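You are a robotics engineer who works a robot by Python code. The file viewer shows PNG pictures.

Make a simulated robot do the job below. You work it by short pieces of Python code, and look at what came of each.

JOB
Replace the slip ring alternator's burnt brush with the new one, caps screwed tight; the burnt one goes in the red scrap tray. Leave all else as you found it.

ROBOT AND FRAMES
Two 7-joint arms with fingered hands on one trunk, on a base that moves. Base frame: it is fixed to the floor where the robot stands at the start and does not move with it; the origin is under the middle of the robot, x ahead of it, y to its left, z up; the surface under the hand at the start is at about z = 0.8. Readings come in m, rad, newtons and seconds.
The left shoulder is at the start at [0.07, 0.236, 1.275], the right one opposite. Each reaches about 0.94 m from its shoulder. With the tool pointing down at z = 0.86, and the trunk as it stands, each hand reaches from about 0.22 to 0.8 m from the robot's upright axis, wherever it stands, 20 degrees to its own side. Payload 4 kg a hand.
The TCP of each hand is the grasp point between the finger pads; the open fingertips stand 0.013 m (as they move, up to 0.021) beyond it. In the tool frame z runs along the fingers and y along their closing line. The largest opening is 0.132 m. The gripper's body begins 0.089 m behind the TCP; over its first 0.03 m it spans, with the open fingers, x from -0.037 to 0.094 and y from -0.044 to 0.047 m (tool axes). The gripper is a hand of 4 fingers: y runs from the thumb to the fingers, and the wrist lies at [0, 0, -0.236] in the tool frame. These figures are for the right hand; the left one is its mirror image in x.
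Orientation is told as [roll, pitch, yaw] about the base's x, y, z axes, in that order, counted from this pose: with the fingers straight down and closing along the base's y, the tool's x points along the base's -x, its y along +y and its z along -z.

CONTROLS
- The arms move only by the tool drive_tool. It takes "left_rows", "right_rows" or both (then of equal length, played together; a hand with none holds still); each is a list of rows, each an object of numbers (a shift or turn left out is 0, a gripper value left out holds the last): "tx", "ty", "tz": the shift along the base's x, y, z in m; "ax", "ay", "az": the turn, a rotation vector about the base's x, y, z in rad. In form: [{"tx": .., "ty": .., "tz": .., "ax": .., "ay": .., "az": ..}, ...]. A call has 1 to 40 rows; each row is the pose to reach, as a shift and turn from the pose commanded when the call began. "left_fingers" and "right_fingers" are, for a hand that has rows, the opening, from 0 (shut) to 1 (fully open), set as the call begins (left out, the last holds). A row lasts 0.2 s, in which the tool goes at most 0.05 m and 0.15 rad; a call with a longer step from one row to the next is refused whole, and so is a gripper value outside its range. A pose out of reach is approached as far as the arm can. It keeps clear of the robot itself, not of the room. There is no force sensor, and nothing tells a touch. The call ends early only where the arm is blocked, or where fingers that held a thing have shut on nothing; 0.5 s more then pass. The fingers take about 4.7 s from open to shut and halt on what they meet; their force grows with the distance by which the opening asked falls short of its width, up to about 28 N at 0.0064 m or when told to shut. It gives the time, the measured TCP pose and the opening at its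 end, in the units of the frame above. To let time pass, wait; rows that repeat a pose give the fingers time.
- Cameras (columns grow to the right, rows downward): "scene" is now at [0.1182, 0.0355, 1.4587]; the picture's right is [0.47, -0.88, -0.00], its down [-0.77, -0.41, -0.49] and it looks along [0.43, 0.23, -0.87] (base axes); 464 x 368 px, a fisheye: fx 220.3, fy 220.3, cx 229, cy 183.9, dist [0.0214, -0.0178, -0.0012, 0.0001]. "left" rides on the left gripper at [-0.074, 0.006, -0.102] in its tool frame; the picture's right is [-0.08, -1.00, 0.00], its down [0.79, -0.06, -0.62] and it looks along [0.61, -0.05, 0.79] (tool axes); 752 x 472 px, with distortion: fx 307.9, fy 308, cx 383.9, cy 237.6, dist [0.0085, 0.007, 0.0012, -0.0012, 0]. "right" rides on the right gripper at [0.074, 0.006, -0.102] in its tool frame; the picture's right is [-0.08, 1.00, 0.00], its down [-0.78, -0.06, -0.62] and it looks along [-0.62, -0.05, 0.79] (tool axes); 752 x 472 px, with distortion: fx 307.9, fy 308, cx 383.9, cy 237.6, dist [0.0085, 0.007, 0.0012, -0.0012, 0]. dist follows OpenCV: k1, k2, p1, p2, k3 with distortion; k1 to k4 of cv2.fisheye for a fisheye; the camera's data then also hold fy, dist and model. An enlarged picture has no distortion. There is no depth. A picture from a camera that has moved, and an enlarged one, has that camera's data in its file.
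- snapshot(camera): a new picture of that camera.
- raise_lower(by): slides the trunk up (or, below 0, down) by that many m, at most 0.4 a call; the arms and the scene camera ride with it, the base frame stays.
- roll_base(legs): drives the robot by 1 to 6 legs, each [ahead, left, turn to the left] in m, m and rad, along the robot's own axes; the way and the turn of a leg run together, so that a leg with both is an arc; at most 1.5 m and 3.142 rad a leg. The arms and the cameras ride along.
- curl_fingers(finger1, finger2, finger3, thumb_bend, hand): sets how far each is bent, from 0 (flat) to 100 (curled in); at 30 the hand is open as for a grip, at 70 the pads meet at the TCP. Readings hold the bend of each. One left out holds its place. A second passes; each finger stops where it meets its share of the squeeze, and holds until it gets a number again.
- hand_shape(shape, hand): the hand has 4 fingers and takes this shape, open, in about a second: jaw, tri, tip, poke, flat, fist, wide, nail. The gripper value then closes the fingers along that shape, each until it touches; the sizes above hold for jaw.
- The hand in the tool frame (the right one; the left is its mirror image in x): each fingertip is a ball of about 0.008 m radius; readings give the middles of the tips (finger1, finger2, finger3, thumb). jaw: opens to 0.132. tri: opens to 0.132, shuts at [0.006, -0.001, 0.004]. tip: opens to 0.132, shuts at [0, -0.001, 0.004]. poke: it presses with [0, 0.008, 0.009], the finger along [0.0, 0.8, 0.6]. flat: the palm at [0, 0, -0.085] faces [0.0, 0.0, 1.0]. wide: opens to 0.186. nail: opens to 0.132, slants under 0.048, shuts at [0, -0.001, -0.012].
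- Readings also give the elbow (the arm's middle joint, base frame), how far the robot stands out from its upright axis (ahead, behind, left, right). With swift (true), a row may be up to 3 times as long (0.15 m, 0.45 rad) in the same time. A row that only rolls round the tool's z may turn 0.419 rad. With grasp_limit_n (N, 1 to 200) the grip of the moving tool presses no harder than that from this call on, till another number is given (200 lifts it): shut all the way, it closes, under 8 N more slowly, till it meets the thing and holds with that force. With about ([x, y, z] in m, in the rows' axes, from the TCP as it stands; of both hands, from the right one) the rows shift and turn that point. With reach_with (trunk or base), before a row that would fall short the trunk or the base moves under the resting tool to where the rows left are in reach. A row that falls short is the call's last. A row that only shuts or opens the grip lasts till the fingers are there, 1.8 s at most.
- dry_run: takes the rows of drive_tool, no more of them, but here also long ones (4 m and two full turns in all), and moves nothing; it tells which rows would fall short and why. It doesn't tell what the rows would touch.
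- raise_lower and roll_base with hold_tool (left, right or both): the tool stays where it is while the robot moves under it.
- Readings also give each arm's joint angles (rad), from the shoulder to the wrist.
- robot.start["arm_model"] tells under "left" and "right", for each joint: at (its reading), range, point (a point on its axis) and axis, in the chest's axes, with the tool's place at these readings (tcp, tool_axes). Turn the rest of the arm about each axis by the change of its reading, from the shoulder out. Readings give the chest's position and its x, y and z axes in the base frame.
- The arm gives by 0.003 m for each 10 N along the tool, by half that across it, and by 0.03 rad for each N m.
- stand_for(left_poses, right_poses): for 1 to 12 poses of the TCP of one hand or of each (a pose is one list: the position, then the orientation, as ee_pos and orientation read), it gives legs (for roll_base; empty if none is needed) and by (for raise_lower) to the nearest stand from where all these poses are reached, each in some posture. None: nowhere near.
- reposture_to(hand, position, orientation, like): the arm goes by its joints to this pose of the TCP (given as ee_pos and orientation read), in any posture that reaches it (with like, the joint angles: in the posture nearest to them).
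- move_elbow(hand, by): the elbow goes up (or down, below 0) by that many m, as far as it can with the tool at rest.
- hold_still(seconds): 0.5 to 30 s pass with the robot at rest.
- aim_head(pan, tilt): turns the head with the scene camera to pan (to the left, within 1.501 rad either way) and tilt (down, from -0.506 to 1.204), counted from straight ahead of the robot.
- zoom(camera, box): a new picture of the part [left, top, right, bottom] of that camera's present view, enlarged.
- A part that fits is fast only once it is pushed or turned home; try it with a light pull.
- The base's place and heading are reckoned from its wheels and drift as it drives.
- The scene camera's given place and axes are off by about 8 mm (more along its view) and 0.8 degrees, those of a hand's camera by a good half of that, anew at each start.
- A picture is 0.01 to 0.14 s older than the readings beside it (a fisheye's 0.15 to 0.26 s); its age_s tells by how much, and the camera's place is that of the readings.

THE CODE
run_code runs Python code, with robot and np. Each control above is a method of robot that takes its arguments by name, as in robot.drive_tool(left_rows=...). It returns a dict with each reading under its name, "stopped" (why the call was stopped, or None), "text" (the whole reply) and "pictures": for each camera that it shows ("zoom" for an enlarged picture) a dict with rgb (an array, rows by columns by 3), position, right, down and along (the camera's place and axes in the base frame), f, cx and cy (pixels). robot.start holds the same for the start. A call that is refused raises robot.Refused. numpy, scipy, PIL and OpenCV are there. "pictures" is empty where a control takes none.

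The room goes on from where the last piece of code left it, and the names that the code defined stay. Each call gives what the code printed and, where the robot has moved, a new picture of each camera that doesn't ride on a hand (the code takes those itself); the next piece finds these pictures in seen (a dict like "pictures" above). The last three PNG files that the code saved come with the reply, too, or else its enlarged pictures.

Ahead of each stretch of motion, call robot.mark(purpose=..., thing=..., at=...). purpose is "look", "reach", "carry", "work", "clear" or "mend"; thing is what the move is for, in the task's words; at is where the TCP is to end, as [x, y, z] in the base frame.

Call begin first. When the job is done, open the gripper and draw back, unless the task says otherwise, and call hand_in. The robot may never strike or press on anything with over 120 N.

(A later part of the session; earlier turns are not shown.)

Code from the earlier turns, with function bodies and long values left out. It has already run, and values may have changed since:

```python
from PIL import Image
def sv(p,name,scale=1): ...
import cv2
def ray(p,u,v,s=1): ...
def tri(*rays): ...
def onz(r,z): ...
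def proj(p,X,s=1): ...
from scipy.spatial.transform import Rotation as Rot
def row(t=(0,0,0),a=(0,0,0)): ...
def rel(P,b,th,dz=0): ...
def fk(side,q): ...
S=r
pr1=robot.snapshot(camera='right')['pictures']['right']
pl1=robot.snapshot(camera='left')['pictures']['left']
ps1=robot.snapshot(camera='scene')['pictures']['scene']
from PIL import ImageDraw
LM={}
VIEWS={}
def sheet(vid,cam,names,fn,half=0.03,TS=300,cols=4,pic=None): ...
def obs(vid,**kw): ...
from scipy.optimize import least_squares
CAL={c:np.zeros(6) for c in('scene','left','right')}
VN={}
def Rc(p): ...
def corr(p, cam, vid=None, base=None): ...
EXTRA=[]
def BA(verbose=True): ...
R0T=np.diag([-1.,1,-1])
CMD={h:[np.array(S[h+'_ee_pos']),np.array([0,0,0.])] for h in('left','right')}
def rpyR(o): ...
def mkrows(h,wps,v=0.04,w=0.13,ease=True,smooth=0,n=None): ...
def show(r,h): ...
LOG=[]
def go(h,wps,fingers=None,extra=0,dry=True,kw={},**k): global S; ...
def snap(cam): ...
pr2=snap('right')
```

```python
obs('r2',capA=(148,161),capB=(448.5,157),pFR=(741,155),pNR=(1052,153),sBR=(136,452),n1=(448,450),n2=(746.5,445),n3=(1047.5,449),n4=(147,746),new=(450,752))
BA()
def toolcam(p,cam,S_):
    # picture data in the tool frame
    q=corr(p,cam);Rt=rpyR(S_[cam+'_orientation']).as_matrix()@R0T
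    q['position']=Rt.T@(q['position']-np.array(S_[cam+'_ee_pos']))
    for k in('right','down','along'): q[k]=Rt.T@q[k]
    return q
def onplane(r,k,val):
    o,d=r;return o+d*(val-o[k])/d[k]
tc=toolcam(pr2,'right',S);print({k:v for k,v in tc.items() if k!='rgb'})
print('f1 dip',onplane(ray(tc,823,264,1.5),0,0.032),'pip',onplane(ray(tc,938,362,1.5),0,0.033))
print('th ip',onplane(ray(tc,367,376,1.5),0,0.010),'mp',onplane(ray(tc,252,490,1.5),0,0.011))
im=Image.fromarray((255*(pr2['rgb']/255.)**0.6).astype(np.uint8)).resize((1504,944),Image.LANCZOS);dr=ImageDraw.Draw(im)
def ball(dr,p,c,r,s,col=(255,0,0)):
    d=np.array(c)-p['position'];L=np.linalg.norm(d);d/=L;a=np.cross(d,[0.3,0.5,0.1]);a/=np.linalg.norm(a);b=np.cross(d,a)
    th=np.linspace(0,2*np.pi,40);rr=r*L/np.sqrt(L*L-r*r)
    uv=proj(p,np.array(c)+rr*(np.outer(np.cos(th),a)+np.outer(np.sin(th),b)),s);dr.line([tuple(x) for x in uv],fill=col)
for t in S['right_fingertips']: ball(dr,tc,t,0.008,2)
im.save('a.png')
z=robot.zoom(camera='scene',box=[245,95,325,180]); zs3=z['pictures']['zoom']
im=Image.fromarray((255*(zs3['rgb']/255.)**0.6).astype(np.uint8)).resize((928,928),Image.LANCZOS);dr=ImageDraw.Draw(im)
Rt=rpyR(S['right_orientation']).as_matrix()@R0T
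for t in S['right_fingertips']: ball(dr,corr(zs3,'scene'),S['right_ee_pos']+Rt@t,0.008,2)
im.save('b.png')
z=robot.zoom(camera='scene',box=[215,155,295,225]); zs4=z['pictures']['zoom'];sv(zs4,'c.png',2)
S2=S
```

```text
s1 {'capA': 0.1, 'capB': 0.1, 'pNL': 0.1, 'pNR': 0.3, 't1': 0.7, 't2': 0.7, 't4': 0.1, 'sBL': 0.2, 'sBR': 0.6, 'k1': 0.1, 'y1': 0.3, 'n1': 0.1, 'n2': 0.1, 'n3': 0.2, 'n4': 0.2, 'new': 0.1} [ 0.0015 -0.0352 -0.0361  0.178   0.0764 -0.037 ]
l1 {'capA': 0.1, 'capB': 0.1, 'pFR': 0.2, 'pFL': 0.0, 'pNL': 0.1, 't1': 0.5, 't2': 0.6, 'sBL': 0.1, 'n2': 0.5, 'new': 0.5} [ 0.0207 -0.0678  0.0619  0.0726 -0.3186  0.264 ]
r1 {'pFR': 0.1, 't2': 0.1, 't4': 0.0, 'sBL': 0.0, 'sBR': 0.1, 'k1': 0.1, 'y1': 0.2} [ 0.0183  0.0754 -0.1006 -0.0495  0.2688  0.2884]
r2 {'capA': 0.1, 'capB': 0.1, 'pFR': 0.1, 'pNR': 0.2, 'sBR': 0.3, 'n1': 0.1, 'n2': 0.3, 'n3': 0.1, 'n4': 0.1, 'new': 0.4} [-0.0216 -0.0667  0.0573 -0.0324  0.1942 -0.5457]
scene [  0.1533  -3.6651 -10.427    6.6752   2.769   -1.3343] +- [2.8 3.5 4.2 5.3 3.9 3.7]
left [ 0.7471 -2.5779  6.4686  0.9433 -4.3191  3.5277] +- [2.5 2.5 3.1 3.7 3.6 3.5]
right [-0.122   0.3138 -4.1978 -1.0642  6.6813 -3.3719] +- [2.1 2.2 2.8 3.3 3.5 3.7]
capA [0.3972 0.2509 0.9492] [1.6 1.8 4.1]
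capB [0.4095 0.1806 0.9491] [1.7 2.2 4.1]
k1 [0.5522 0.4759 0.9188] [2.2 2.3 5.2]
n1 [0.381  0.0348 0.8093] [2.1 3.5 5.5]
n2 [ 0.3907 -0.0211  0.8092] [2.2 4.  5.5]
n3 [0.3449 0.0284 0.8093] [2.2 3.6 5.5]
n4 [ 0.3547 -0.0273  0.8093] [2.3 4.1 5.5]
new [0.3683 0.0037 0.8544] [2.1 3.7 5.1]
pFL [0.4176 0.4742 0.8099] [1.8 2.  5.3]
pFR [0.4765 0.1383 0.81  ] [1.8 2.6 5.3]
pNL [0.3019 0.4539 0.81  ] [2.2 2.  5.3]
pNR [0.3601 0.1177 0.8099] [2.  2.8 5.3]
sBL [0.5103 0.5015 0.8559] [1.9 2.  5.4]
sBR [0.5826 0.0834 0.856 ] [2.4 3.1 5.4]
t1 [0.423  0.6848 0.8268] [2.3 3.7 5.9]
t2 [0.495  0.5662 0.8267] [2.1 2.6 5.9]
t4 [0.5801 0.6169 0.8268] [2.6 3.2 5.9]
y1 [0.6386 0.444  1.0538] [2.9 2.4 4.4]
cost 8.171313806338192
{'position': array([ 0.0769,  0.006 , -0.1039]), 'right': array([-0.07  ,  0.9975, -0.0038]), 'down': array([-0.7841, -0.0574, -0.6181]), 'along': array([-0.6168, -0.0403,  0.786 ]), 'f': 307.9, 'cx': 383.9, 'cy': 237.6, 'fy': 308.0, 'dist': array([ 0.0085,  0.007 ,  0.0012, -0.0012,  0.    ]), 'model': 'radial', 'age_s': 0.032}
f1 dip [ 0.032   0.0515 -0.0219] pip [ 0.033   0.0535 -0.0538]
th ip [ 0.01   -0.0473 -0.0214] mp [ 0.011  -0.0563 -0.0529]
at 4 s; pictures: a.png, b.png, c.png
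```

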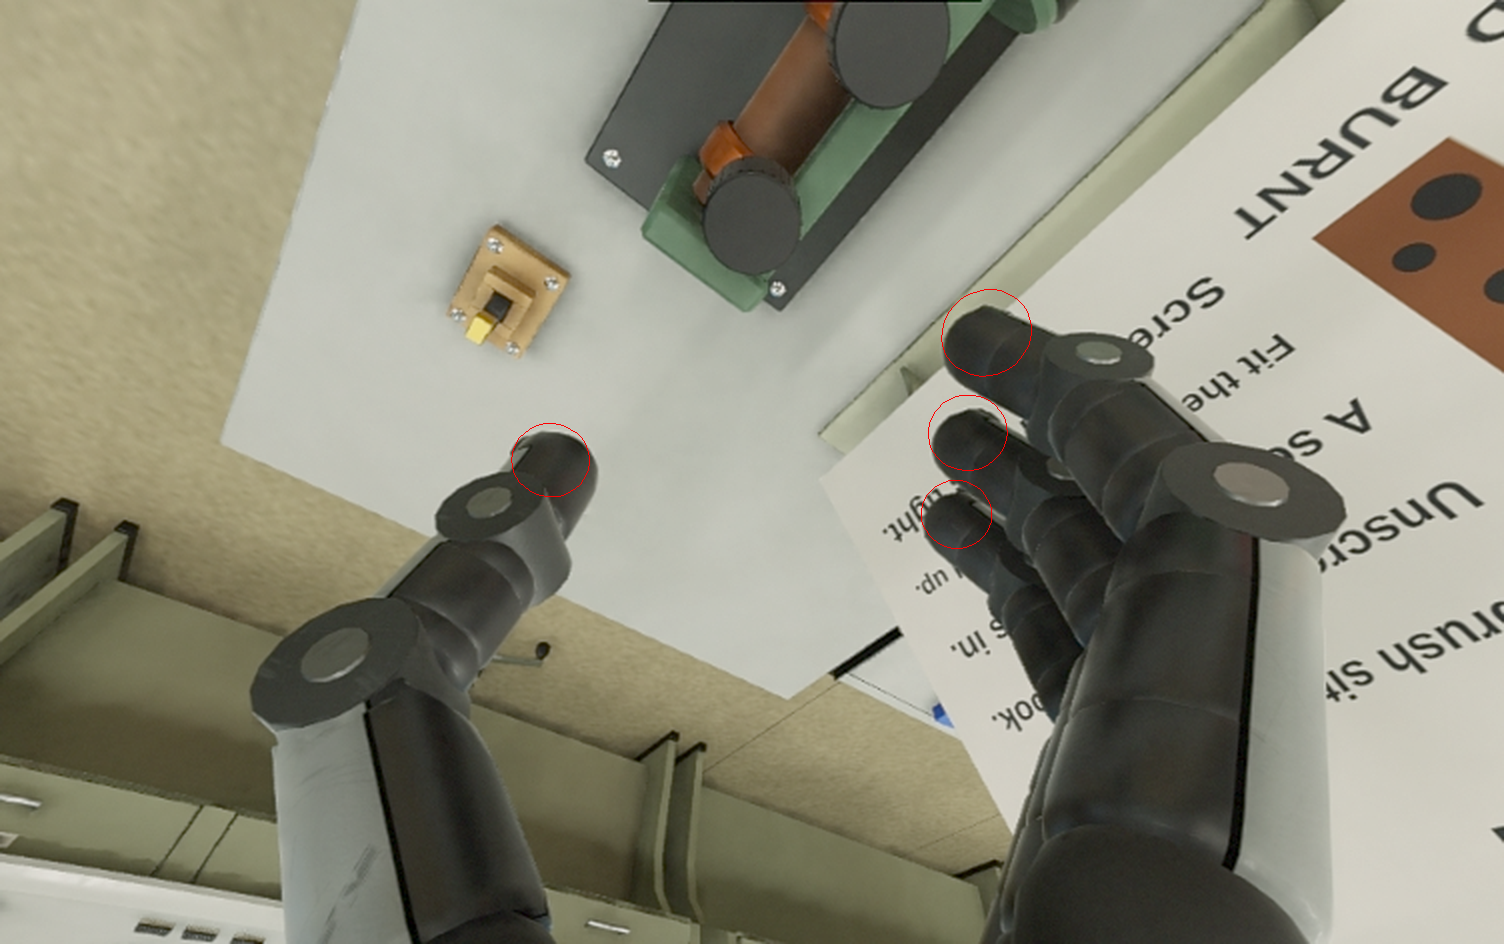

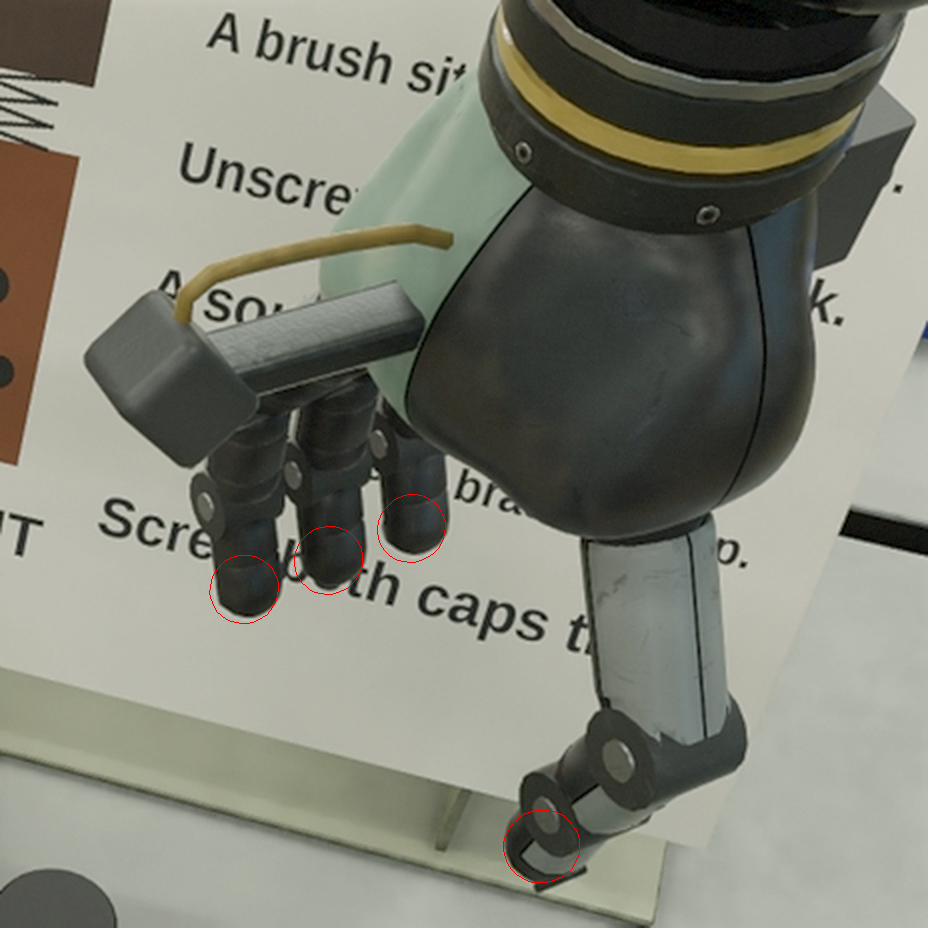

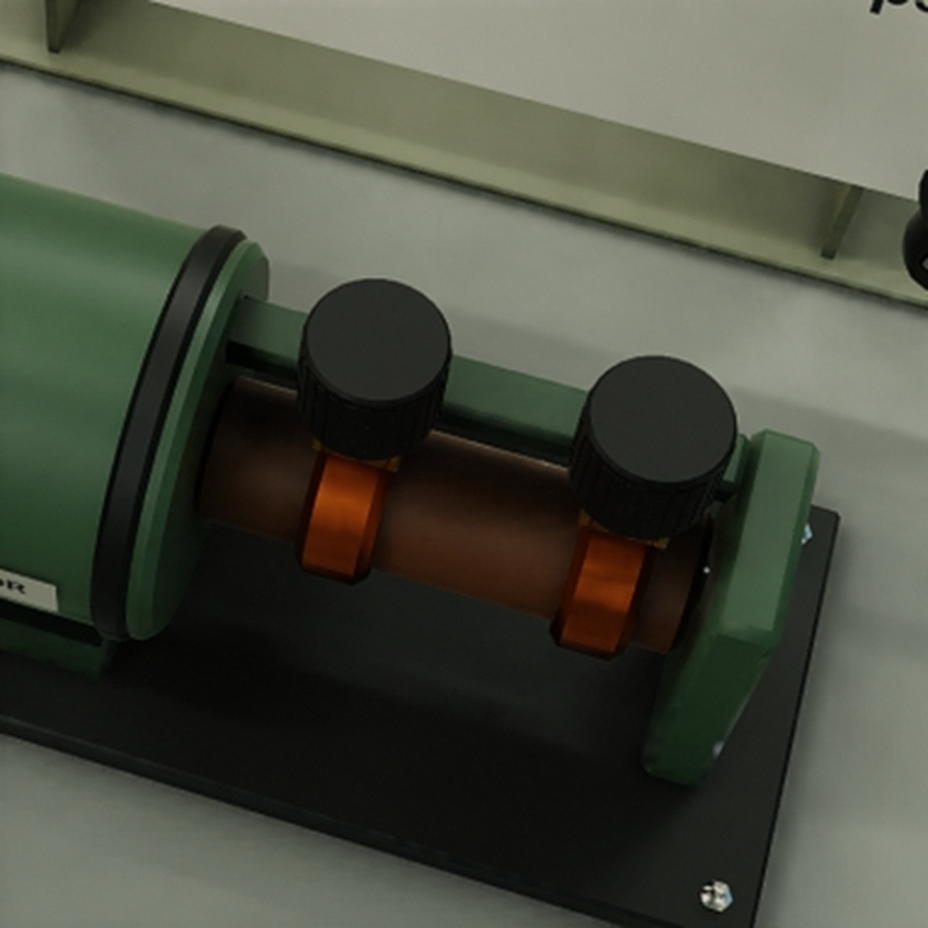

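```python
def tipcon(cam,hand,p,base,S_,uvs,s,sg=0.0009):
    Rt=rpyR(S_[hand+'_orientation']).as_matrix()@R0T;R0=Rc(base)
    tips=np.array(S_[hand+'_fingertips']);sgn=1 if hand=='right' else -1
    tips[:,0]=np.array([.023,0,-.023,0])*sgn
    for t,uv in zip(tips,uvs):
        if uv is None: continue
        X=np.array(S_[hand+'_ee_pos'])+Rt@t;o,d=ray(p,*uv,s);dc=R0.T@d
        def e(P,C,X=X,o=o,dc=dc,R0=R0,cam=cam):
            c=C[cam];Rm=R0@Rot.from_rotvec(c[3:]).as_matrix();v=Rm.T@(X-o-R0@c[:3]);return (v-dc*np.linalg.norm(v))/sg
        EXTRA.append(e)
tipcon('right','right',pr2,pr2,S2,[(984,347),(968,445),(957,524),(555,473)],2)
tipcon('scene','right',zs3,zs3,S2,[(248,585),(333,557),(416,523),(545,845)],2,sg=0.0015)
BA(False);print(CAL,LM['capA'],LM['capB'])
go('right',[[*LM['capB'][:2],0.985,-1.1]],fingers=0.45,v=0.03)
pr3=snap('right');S3=S
tc=toolcam(pr3,'right',S)
im=Image.fromarray((255*(pr3['rgb']/255.)**0.6).astype(np.uint8)).resize((1504,944),Image.LANCZOS);dr=ImageDraw.Draw(im)
for t in S['right_fingertips']: ball(dr,tc,t,0.008,2)
im.save('a.png')
sheet('r3','right',list(LM),'b.png',half=0.025,pic=pr3)
```

```text
cost 9.916236697096274
{'scene': array([-0.0012, -0.0031, -0.0096,  0.0062,  0.003 , -0.0001]), 'left': array([ 0.0005, -0.0021,  0.008 ,  0.0013, -0.0054,  0.0042]), 'right': array([-0.0003, -0.0024, -0.0044, -0.0022,  0.0065, -0.0018])} [0.3957 0.2517 0.9484] [0.4078 0.1815 0.9484]
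t 5.6 stop None right [0.4067 0.1791 0.9856] [-0.005, -0.001, -1.105] w 0.0583 cmd [0.4078 0.1815 0.985 ] [ 0.   0.  -1.1]
   q [1.925, 0.019, -1.869, 1.805, -1.211, 0.281, 2.883] bend [52.0, 52.0, 52.0, 52.0] tips [[0.0227, 0.0369, 0.0047], [-0.0003, 0.0375, 0.0052], [-0.0225, 0.0374, 0.0057], [-0.0002, -0.039, 0.0042]] chest [-0.0143, 0.1218, 1.2746]
at 6 s; pictures: scene, a.png, b.png
```

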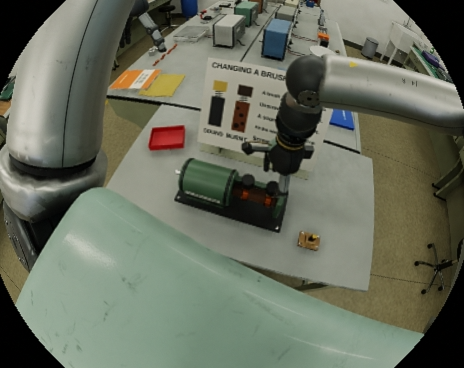

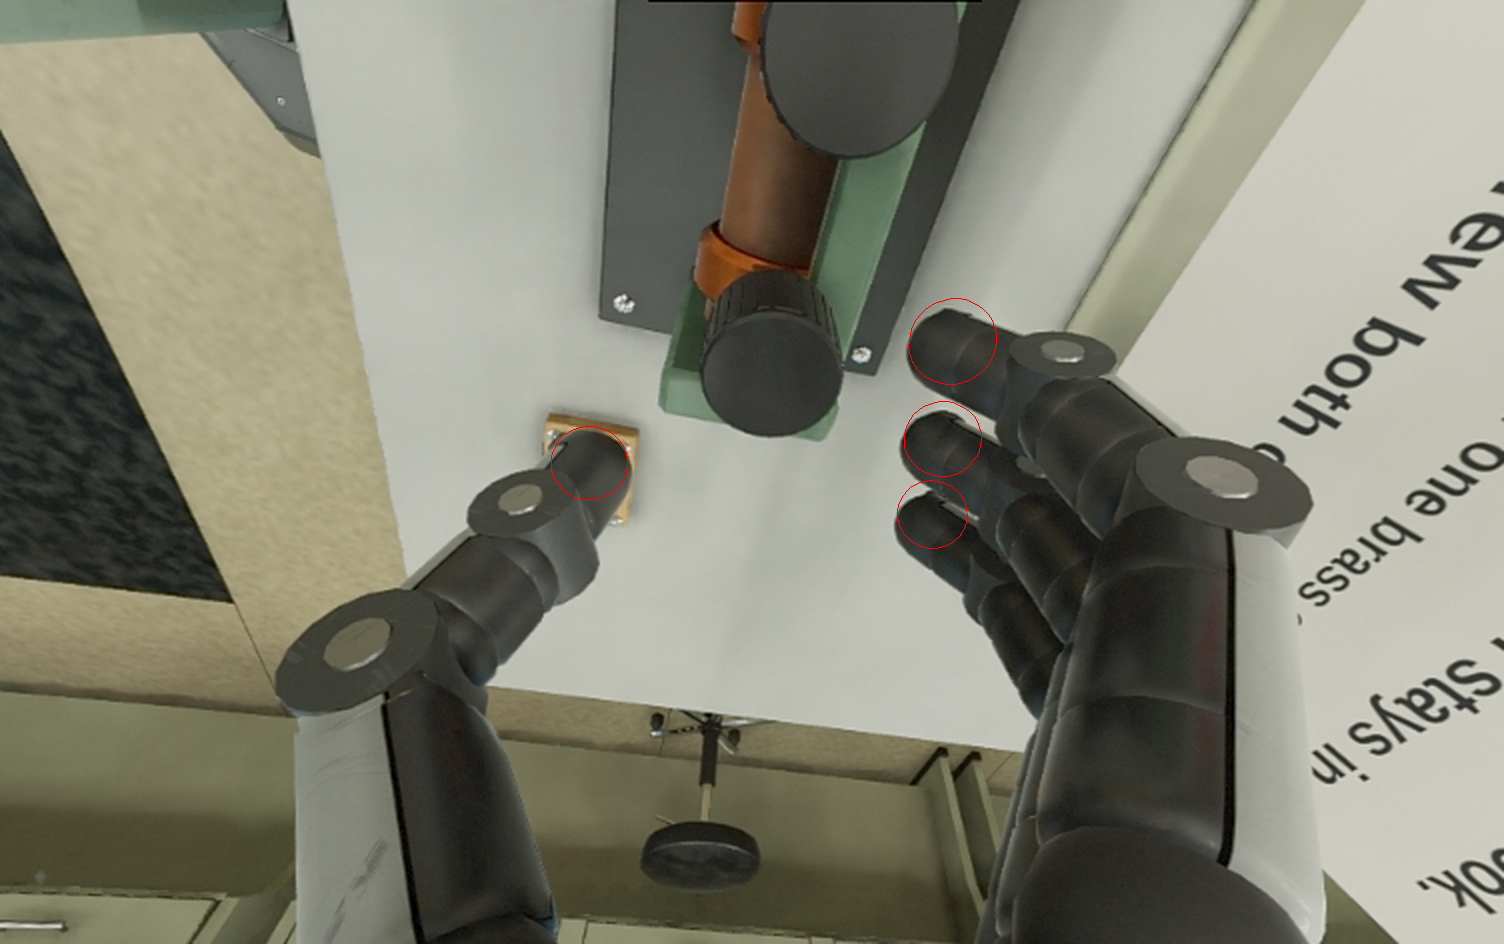

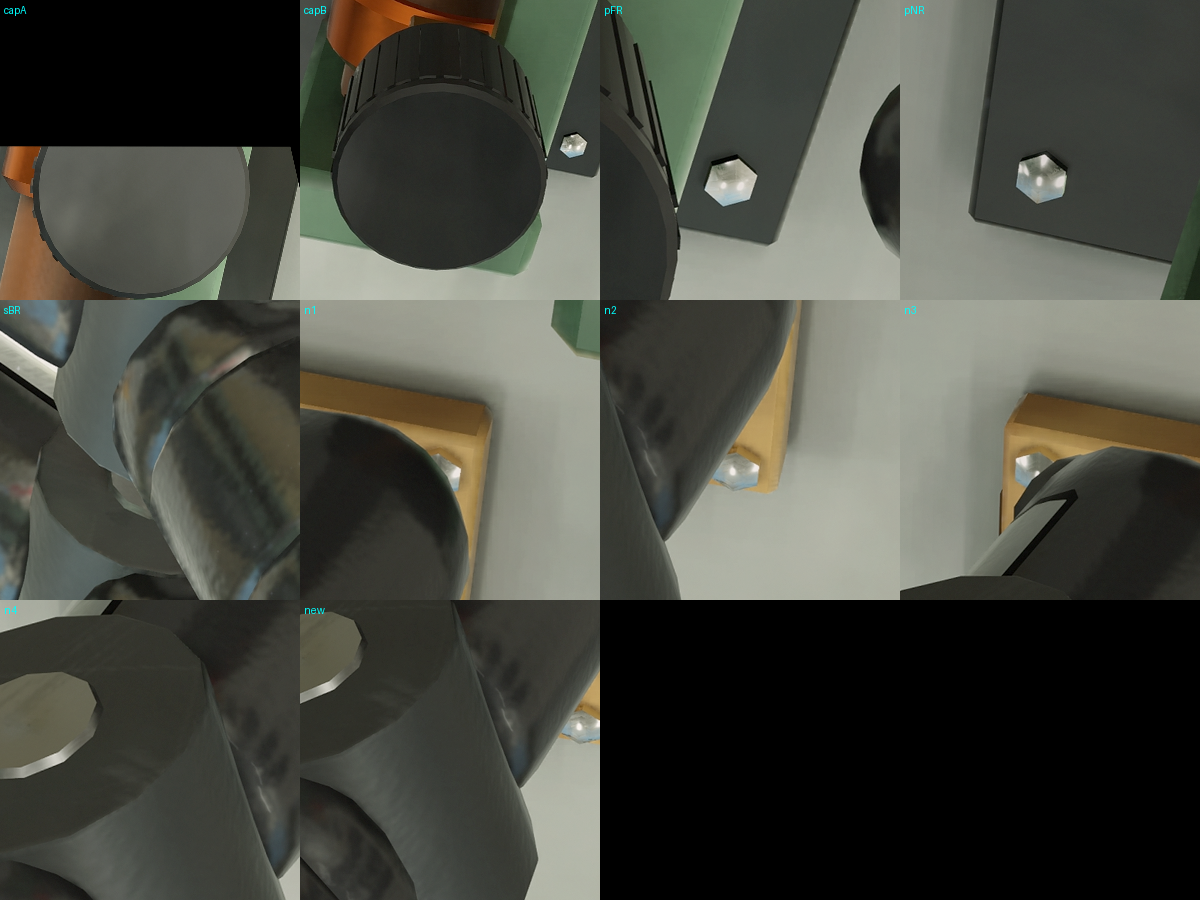

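```python
obs('r3',capA=(142,191),capB=(439.5,183.5),pFR=(731,182),pNR=(1042,179),n2=(738,472))
obs('r2',capB=(448.5,158.5))
BA()
def circ(dr,p,c,r,s,col=(255,0,0)):
    th=np.linspace(0,2*np.pi,60)
    uv=proj(p,np.array(c)+r*np.stack([np.cos(th),np.sin(th),0*th],1),s);dr.line([tuple(x) for x in uv],fill=col)
def view(p,s=2,g=0.65):
    im=Image.fromarray((255*(p['rgb']/255.)**g).astype(np.uint8));im=im.resize((int(im.width*s),int(im.height*s)),Image.LANCZOS);return im,ImageDraw.Draw(im)
def zoomat(cam,X,half,pic=None):
    p=pic or snap(cam);H,W=p['rgb'].shape[:2];u,v=proj(corr(p,cam),X)[0];h=half*p['f']/np.linalg.norm(np.array(X)-p['position'])
    hw=h*(1.55 if cam!='scene' else 1)
    return robot.zoom(camera=cam,box=[int(max(0,u-hw)),int(max(0,v-h)),int(min(W,u+hw)),int(min(H,v+h))])['pictures']['zoom']
for cam,fn,vid in(('right','a.png','r3'),('left','b.png','l1'),('scene','c.png','s1')):
    z=zoomat(cam,LM['capB']-[0,0,0.01],0.045 if cam=='right' else 0.08);im,dr=view(z,1.5);q=corr(z,cam,vid)
    circ(dr,q,LM['capB'],0.017,1.5);circ(dr,q,LM['capB']-[0,0,0.03],0.018,1.5,(0,255,0));im.save(fn)
```

```text
s1 {'capA': 0.1, 'capB': 0.1, 'pNL': 0.1, 'pNR': 0.4, 't1': 0.7, 't2': 0.7, 't4': 0.1, 'sBL': 0.2, 'sBR': 0.8, 'k1': 0.1, 'y1': 0.3, 'n1': 0.1, 'n2': 0.1, 'n3': 0.1, 'n4': 0.2, 'new': 0.1} [ 0.0331 -0.035  -0.0475  0.153   0.3258  0.037 ]
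l1 {'capA': 0.2, 'capB': 0.2, 'pFR': 0.3, 'pFL': 0.0, 'pNL': 0.1, 't1': 0.5, 't2': 0.6, 'sBL': 0.1, 'n2': 0.5, 'new': 0.5} [ 0.0666 -0.0286  0.0767  0.0533 -0.3262  0.3619]
r1 {'pFR': 0.1, 't2': 0.1, 't4': 0.1, 'sBL': 0.1, 'sBR': 0.2, 'k1': 0.0, 'y1': 0.2} [ 0.1495  0.0453 -0.1788  0.2491  0.834   0.5498]
r2 {'capA': 0.3, 'capB': 0.2, 'pFR': 0.1, 'pNR': 0.1, 'sBR': 0.3, 'n1': 0.1, 'n2': 0.3, 'n3': 0.1, 'n4': 0.1, 'new': 0.3} [-0.4499  0.477   0.3689 -1.2879 -0.9334 -0.7691]
r3 {'capA': 0.2, 'capB': 0.2, 'pFR': 0.1, 'pNR': 0.2, 'n2': 0.0} [ 0.1653 -0.6494 -0.2732  0.7175  0.3638 -0.154 ]
scene [-1.1089 -3.9317 -9.0425  4.8793  3.6619 -0.6589] +- [2.2 2.5 2.6 4.8 3.7 3.4]
left [ 2.5249 -1.0403  8.7231  0.6921 -4.4329  4.9749] +- [2.2 2.1 2.4 3.5 3.3 3.3]
right [-0.4707 -2.6822 -5.6706 -3.4029  5.206  -3.1741] +- [0.7 0.6 1.1 2.4 3.1 3.2]
capA [0.3949 0.2507 0.951 ] [0.7 0.7 1.7]
capB [0.407  0.1808 0.9512] [0.7 0.8 1.7]
k1 [0.5491 0.474  0.9202] [1.6 2.  2.8]
n1 [0.3785 0.0358 0.812 ] [1.1 1.8 2.6]
n2 [ 0.3881 -0.0199  0.812 ] [1.2 2.1 2.6]
n3 [0.3427 0.0295 0.812 ] [1.2 1.8 2.6]
n4 [ 0.3523 -0.026   0.812 ] [1.3 2.2 2.6]
new [0.3658 0.005  0.857 ] [1.1 1.9 2.4]
pFL [0.4154 0.4725 0.8122] [1.3 1.6 2.5]
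pFR [0.4736 0.1383 0.8122] [1.  1.1 2.4]
pNL [0.3003 0.4525 0.8122] [1.4 1.5 2.4]
pNR [0.3579 0.1183 0.8121] [1.  1.3 2.4]
sBL [0.5076 0.4995 0.8576] [1.4 1.6 2.7]
sBR [0.5793 0.0836 0.8577] [1.6 1.5 2.7]
t1 [0.421  0.682  0.8284] [1.9 2.9 3.3]
t2 [0.4925 0.5639 0.8283] [1.6 2.1 3.3]
t4 [0.5772 0.6143 0.8284] [2.1 2.7 3.3]
y1 [0.6347 0.4422 1.0546] [2.2 2.1 2.2]
cost 14.201816788362109
at 6 s; pictures: a.png, b.png, c.png
```

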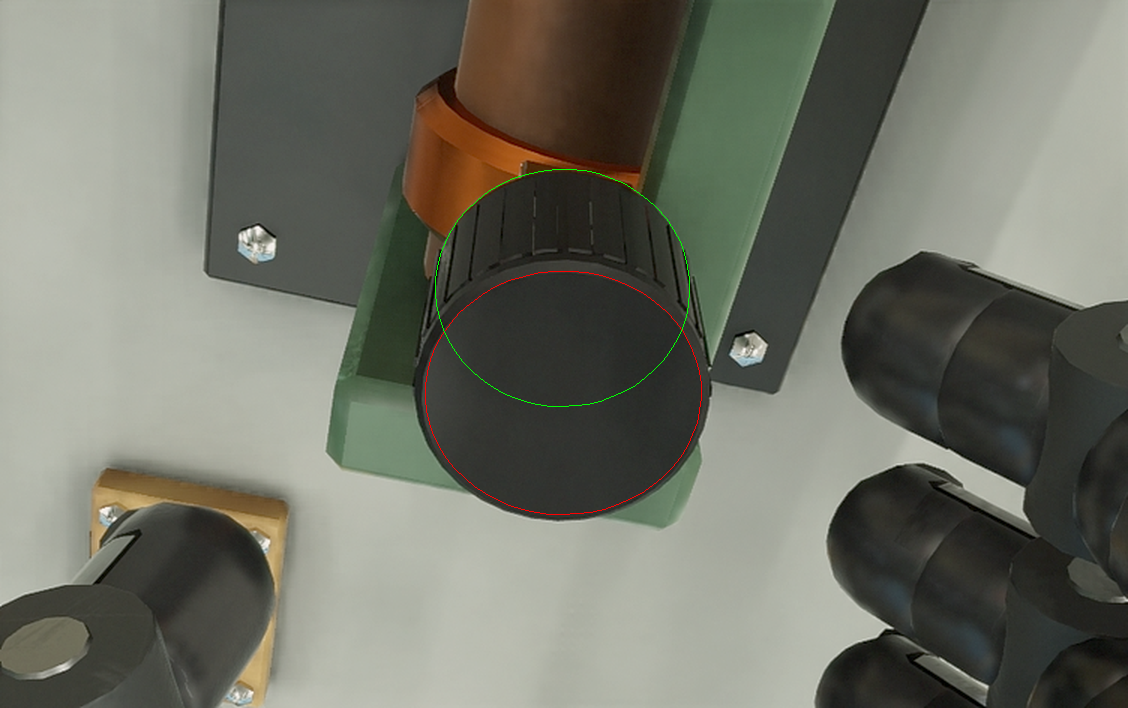

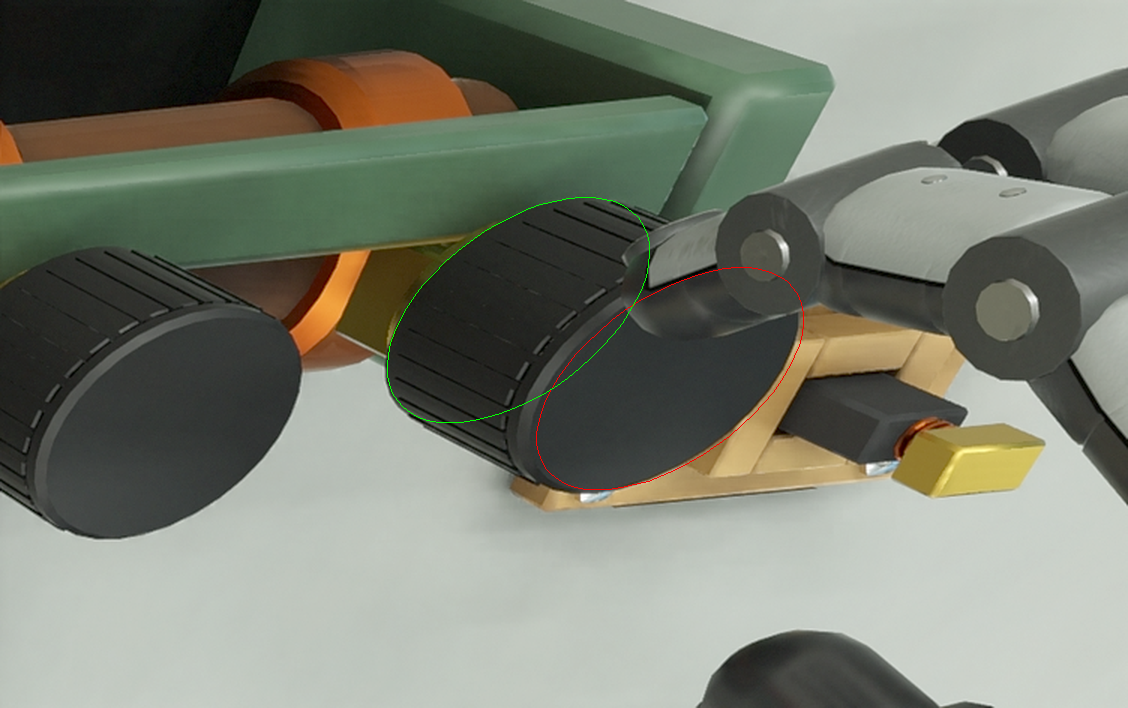

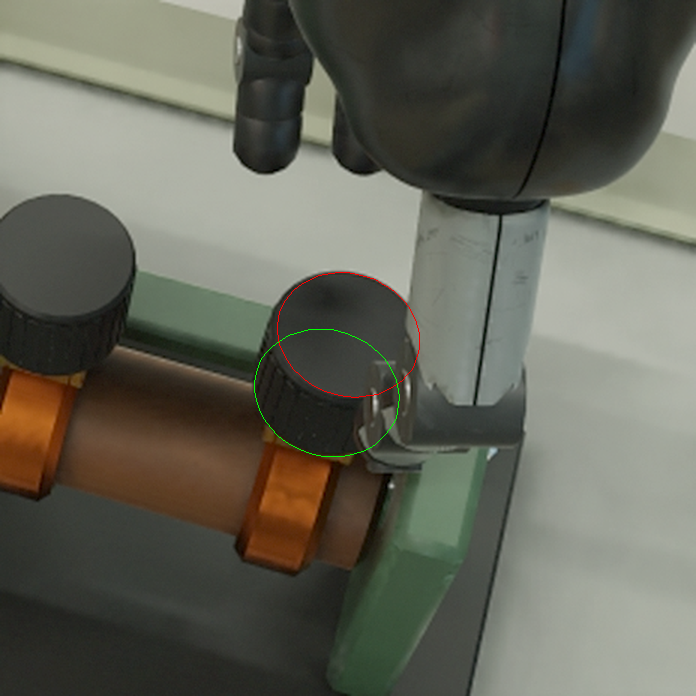

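```python
CMD['right'][0]+=np.array([-0.001,-0.0018,0.0008]);CMD['right'][1]+=np.array([-0.003,0.0005,-0.003])
cB=LM['capB'].copy();cA=LM['capA'].copy()
robot.mark(purpose='reach',thing='right-hand brush cap',at=[*map(float,cB[:2]),0.9435])
go('right',[[*cB[:2],0.9435,0,0,-1.103]],v=0.02)
go('right',[[*cB[:2],0.9435]],fingers=0.0)
def trio(X,half=0.05,cams=('right','left','scene'),ov=None):
    out={}
    for cam,fn in zip(cams,('a.png','b.png','c.png')):
        z=zoomat(cam,X,half[cam] if isinstance(half,dict) else half);s=1.5 if cam!='scene' else 2;im,dr=view(z,s);q=corr(z,cam)
        if ov: ov(dr,q,s)
        im.save(fn);out[cam]=z
    return out
def ovcap(c):
    def f(dr,q,s): circ(dr,q,c,0.017,s);circ(dr,q,c-np.array([0,0,0.03]),0.018,s,(0,255,0))
    return f
G0=trio(cB-[0,0,0.01],{'right':0.045,'left':0.09,'scene':0.06},ov=ovcap(cB));SG0=S
```

```text
t 6.6 stop None right [0.4066 0.1807 0.9444] [-0.002, -0.004, -1.106] w 0.0582 cmd [0.407  0.1808 0.9435] [ 0.     0.    -1.103]
   q [1.847, -0.002, -1.92, 1.78, -1.178, 0.197, 2.876] bend [52.0, 52.0, 52.0, 52.0] tips [[0.0227, 0.0369, 0.0047], [-0.0003, 0.0375, 0.0052], [-0.0225, 0.0374, 0.0057], [-0.0002, -0.039, 0.0042]] chest [-0.0141, 0.122, 1.2746]
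t 9.7 stop None right [0.4066 0.1807 0.9435] [0.0, -0.004, -1.106] w 0.0216 cmd [0.407  0.1808 0.9435] [ 0.     0.    -1.103]
   q [1.847, 0.002, -1.92, 1.785, -1.176, 0.192, 2.878] bend [68.0, 60.0, 73.0, 61.0] tips [[0.0232, 0.0124, 0.0049], [0.0, 0.0246, 0.0054], [-0.0225, 0.0007, 0.0014], [0.0003, -0.0236, 0.0024]] chest [-0.0147, 0.122, 1.2746]
at 10 s; pictures: scene, a.png, b.png, c.png
```

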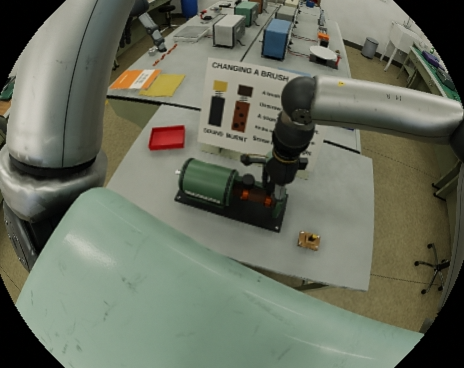

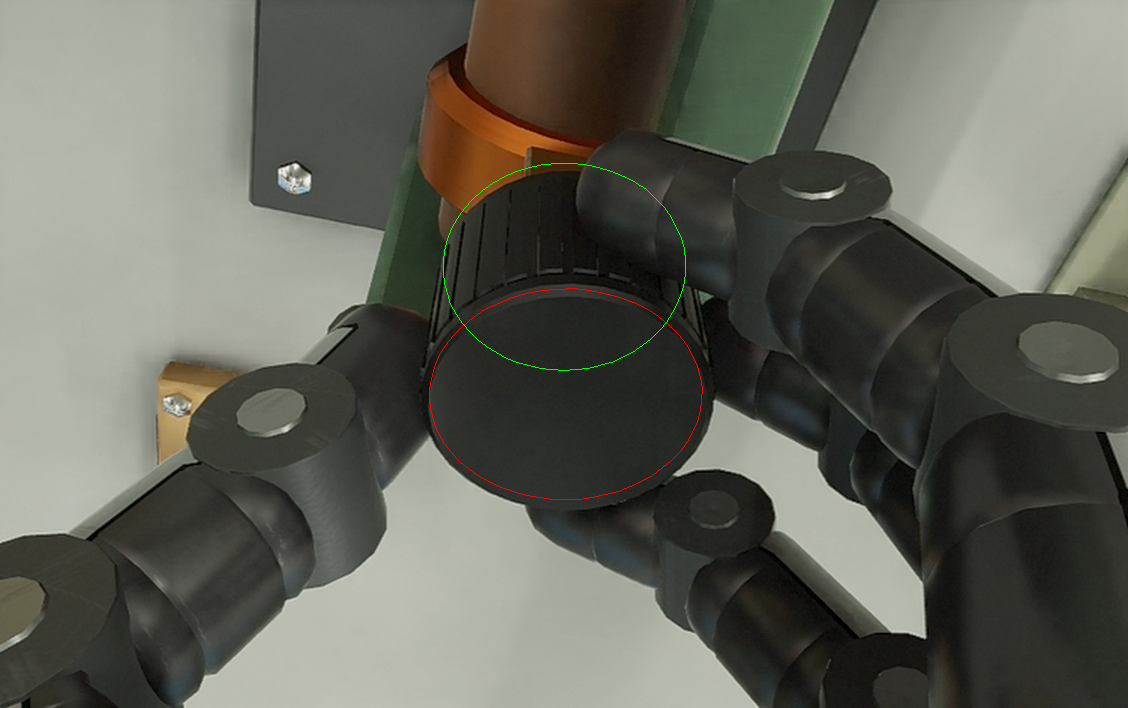

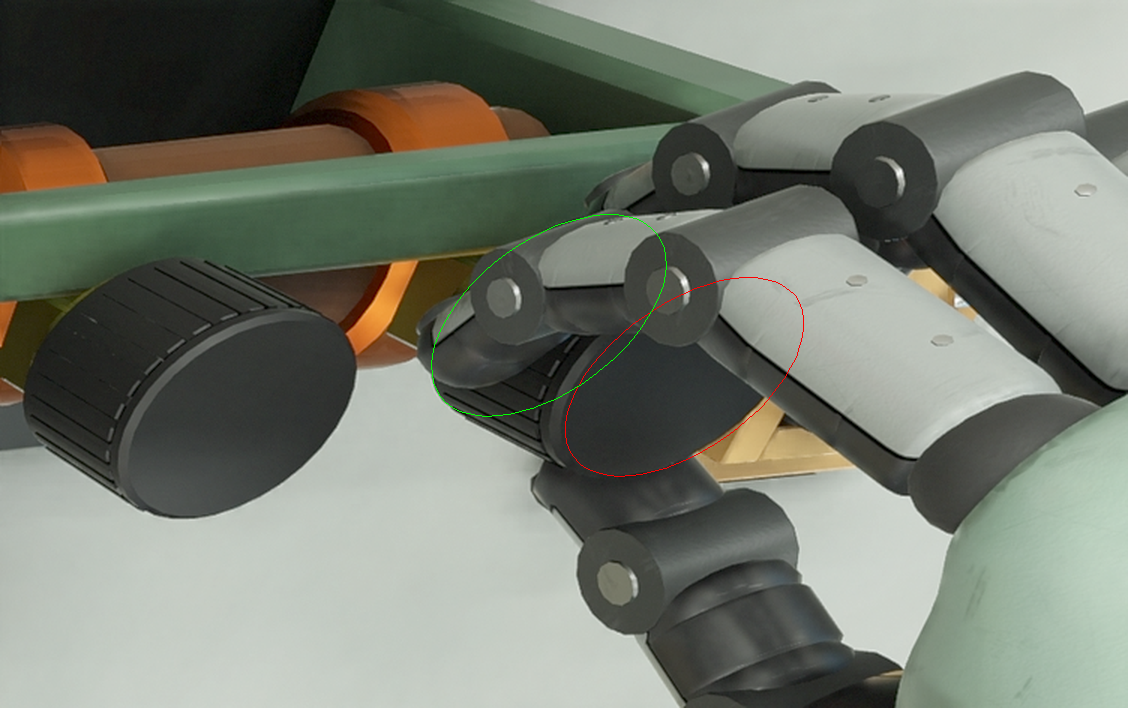

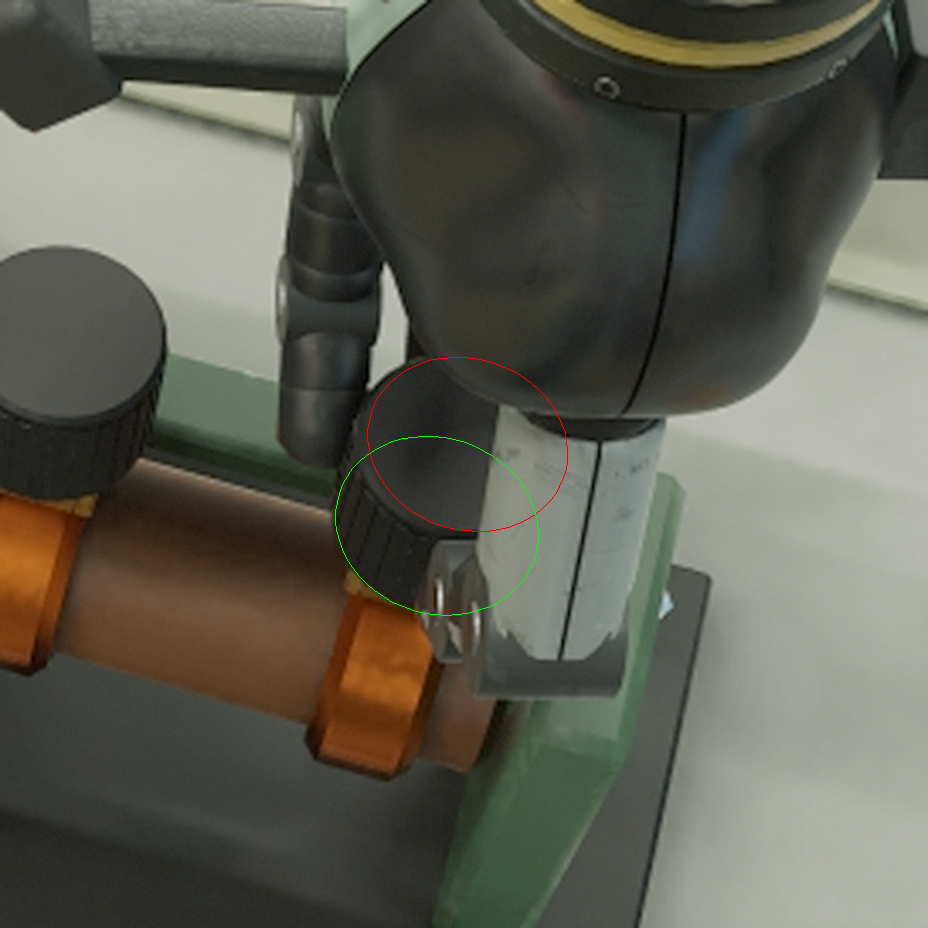

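```python
def Rtool(yaw): return Rot.from_euler('z',yaw).as_matrix()@R0T
def turn(h,yaw1,off,z1,w=0.3,axis=None,**k):
    p,o=CMD[h];off=np.array([off[0],off[1],0.])
    c0=p+Rtool(o[2])@off;c1=c0 if axis is None else np.array([*axis[:2],0])
    n=max(2,int(abs(yaw1-o[2])/0.1));wps=[]
    for s in np.linspace(0,1,n+1)[1:]:
        y=o[2]+s*(yaw1-o[2]);q=c0+min(1,3*s)*(c1-c0)-Rtool(y)@off;wps.append([q[0],q[1],p[2]+s*(z1-p[2]),y])
    try: return go(h,wps,w=w,**k)
    except robot.Refused as e:
        print('refused',e);return go(h,wps,w=0.145,**k)
robot.mark(purpose='work',thing='right-hand brush cap (unscrew)',at=[*map(float,cB[:2]),0.947])
offB=[0.0012,0.0005]
turn('right',0.9,offB,0.9445)
G1=trio(cB-[0,0,0.01],{'right':0.045,'left':0.09,'scene':0.06},ov=ovcap(cB));SG1=S
```

```text
t 11.8 stop None right [0.4091 0.1826 0.9436] [0.002, -0.001, 0.902] w 0.0214 cmd [0.408  0.1828 0.9445] [0.  0.  0.9]
   q [2.065, -0.103, -2.162, 1.819, -0.838, 0.33, 0.993] bend [69.0, 60.0, 73.0, 62.0] tips [[0.0234, 0.0114, 0.005], [-0.0008, 0.0259, 0.0044], [-0.0225, 0.0007, 0.0014], [-0.0004, -0.022, 0.0029]] chest [-0.0137, 0.1221, 1.274]
at 12 s; pictures: scene, a.png, b.png, c.png
```

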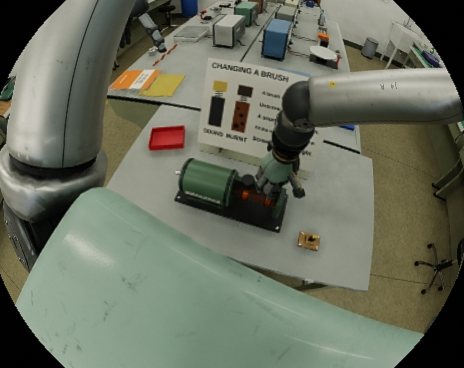

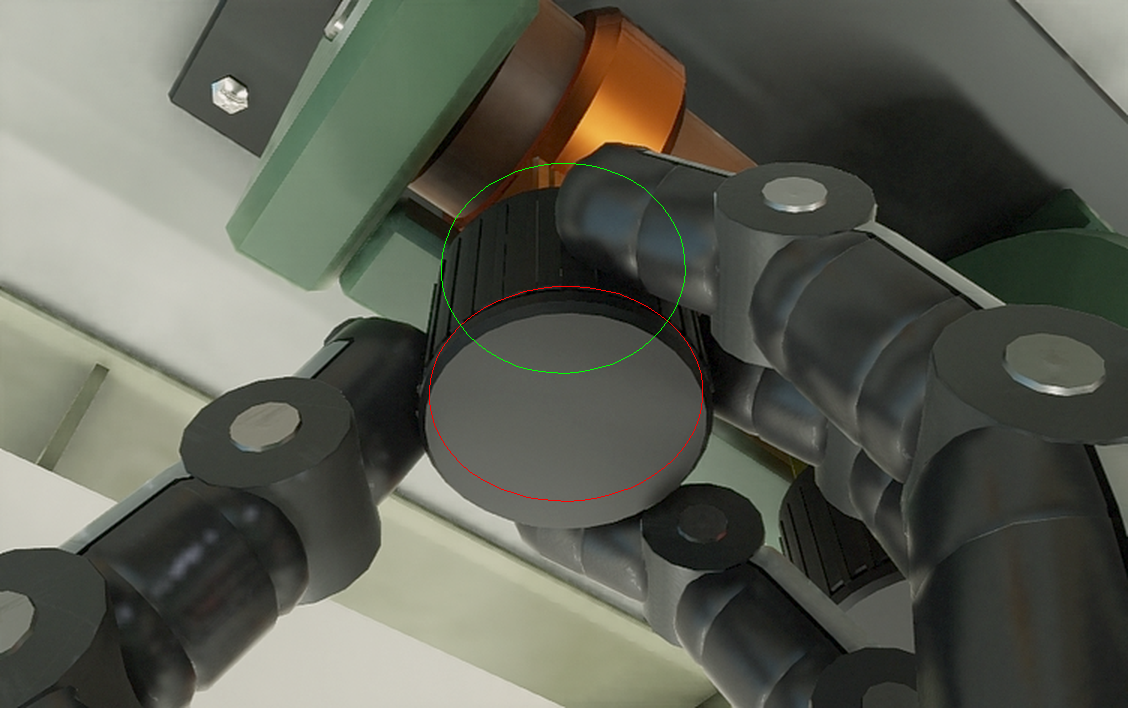

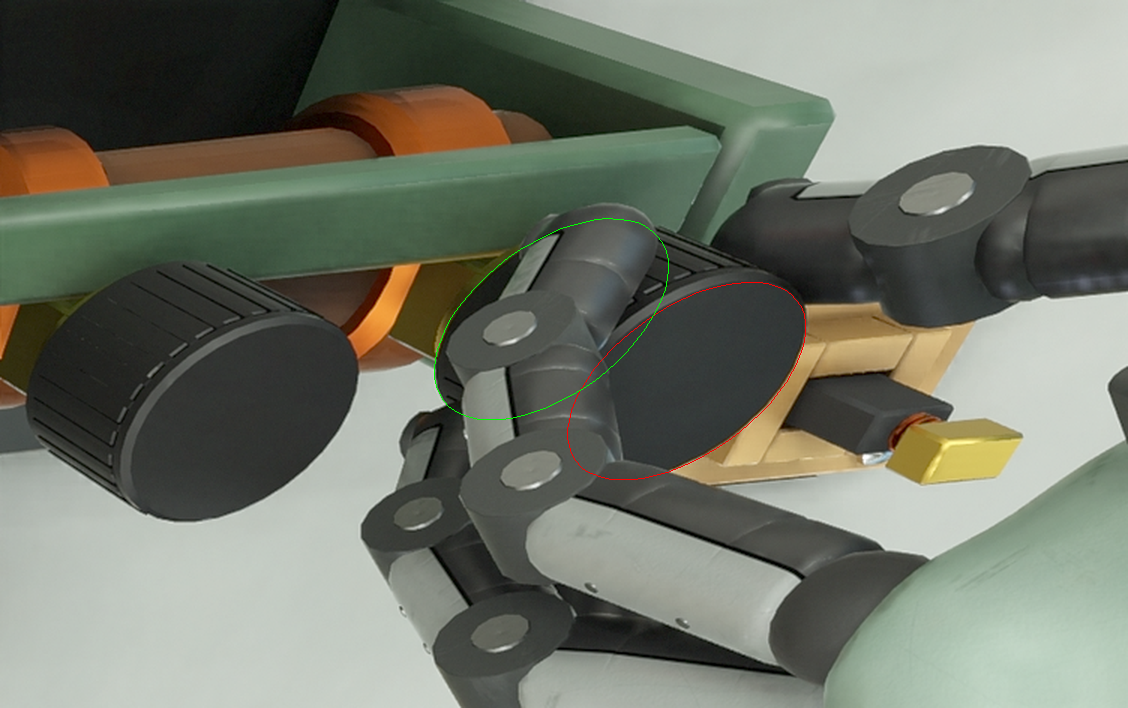

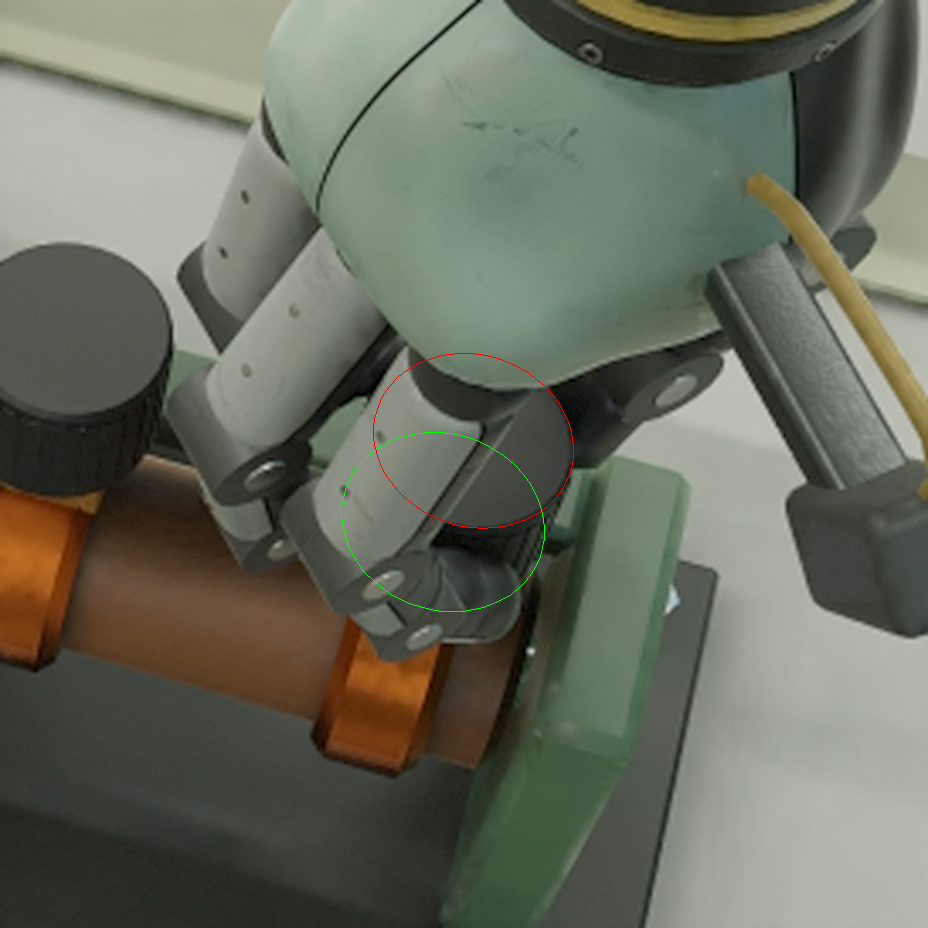

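```python
sheet('r4','right',['pFR','pNR','pNL','pFL','capA','sBL','sBR','k1','y1','t2','t4'],'x.png',half=0.03)
turn('right',4.3,offB,0.9465)
sheet('r5','right',['pFR','pNR','pNL','pFL','capA','n1','n2','n3','n4','new'],'y.png',half=0.03)
a=Image.open('x.png');b=Image.open('y.png');m=Image.new('RGB',(1200,a.height+b.height));m.paste(a,(0,0));m.paste(b,(0,a.height));print(a.size,b.size)
G2=trio(cB-[0,0,0.01],{'right':0.045,'left':0.09,'scene':0.06},cams=('right','scene'),ov=ovcap(cB));SG2=S
m.save('c.png')
```

```text
t 14.9 stop None right [0.4048 0.1821 0.9452] [0.001, -0.002, -1.98] w 0.0211 cmd [0.4059 0.1812 0.9465] [0.  0.  4.3]
   q [2.115, -0.134, -2.208, 1.84, -0.763, 0.349, -2.361] bend [69.0, 60.0, 73.0, 62.0] tips [[0.0236, 0.0105, 0.0046], [-0.0008, 0.0259, 0.0044], [-0.0233, 0.0009, 0.0027], [-0.0004, -0.022, 0.0029]] chest [-0.0144, 0.1225, 1.2749]
(1200, 900) (1200, 600)
at 15 s; pictures: scene, a.png, b.png, c.png
```

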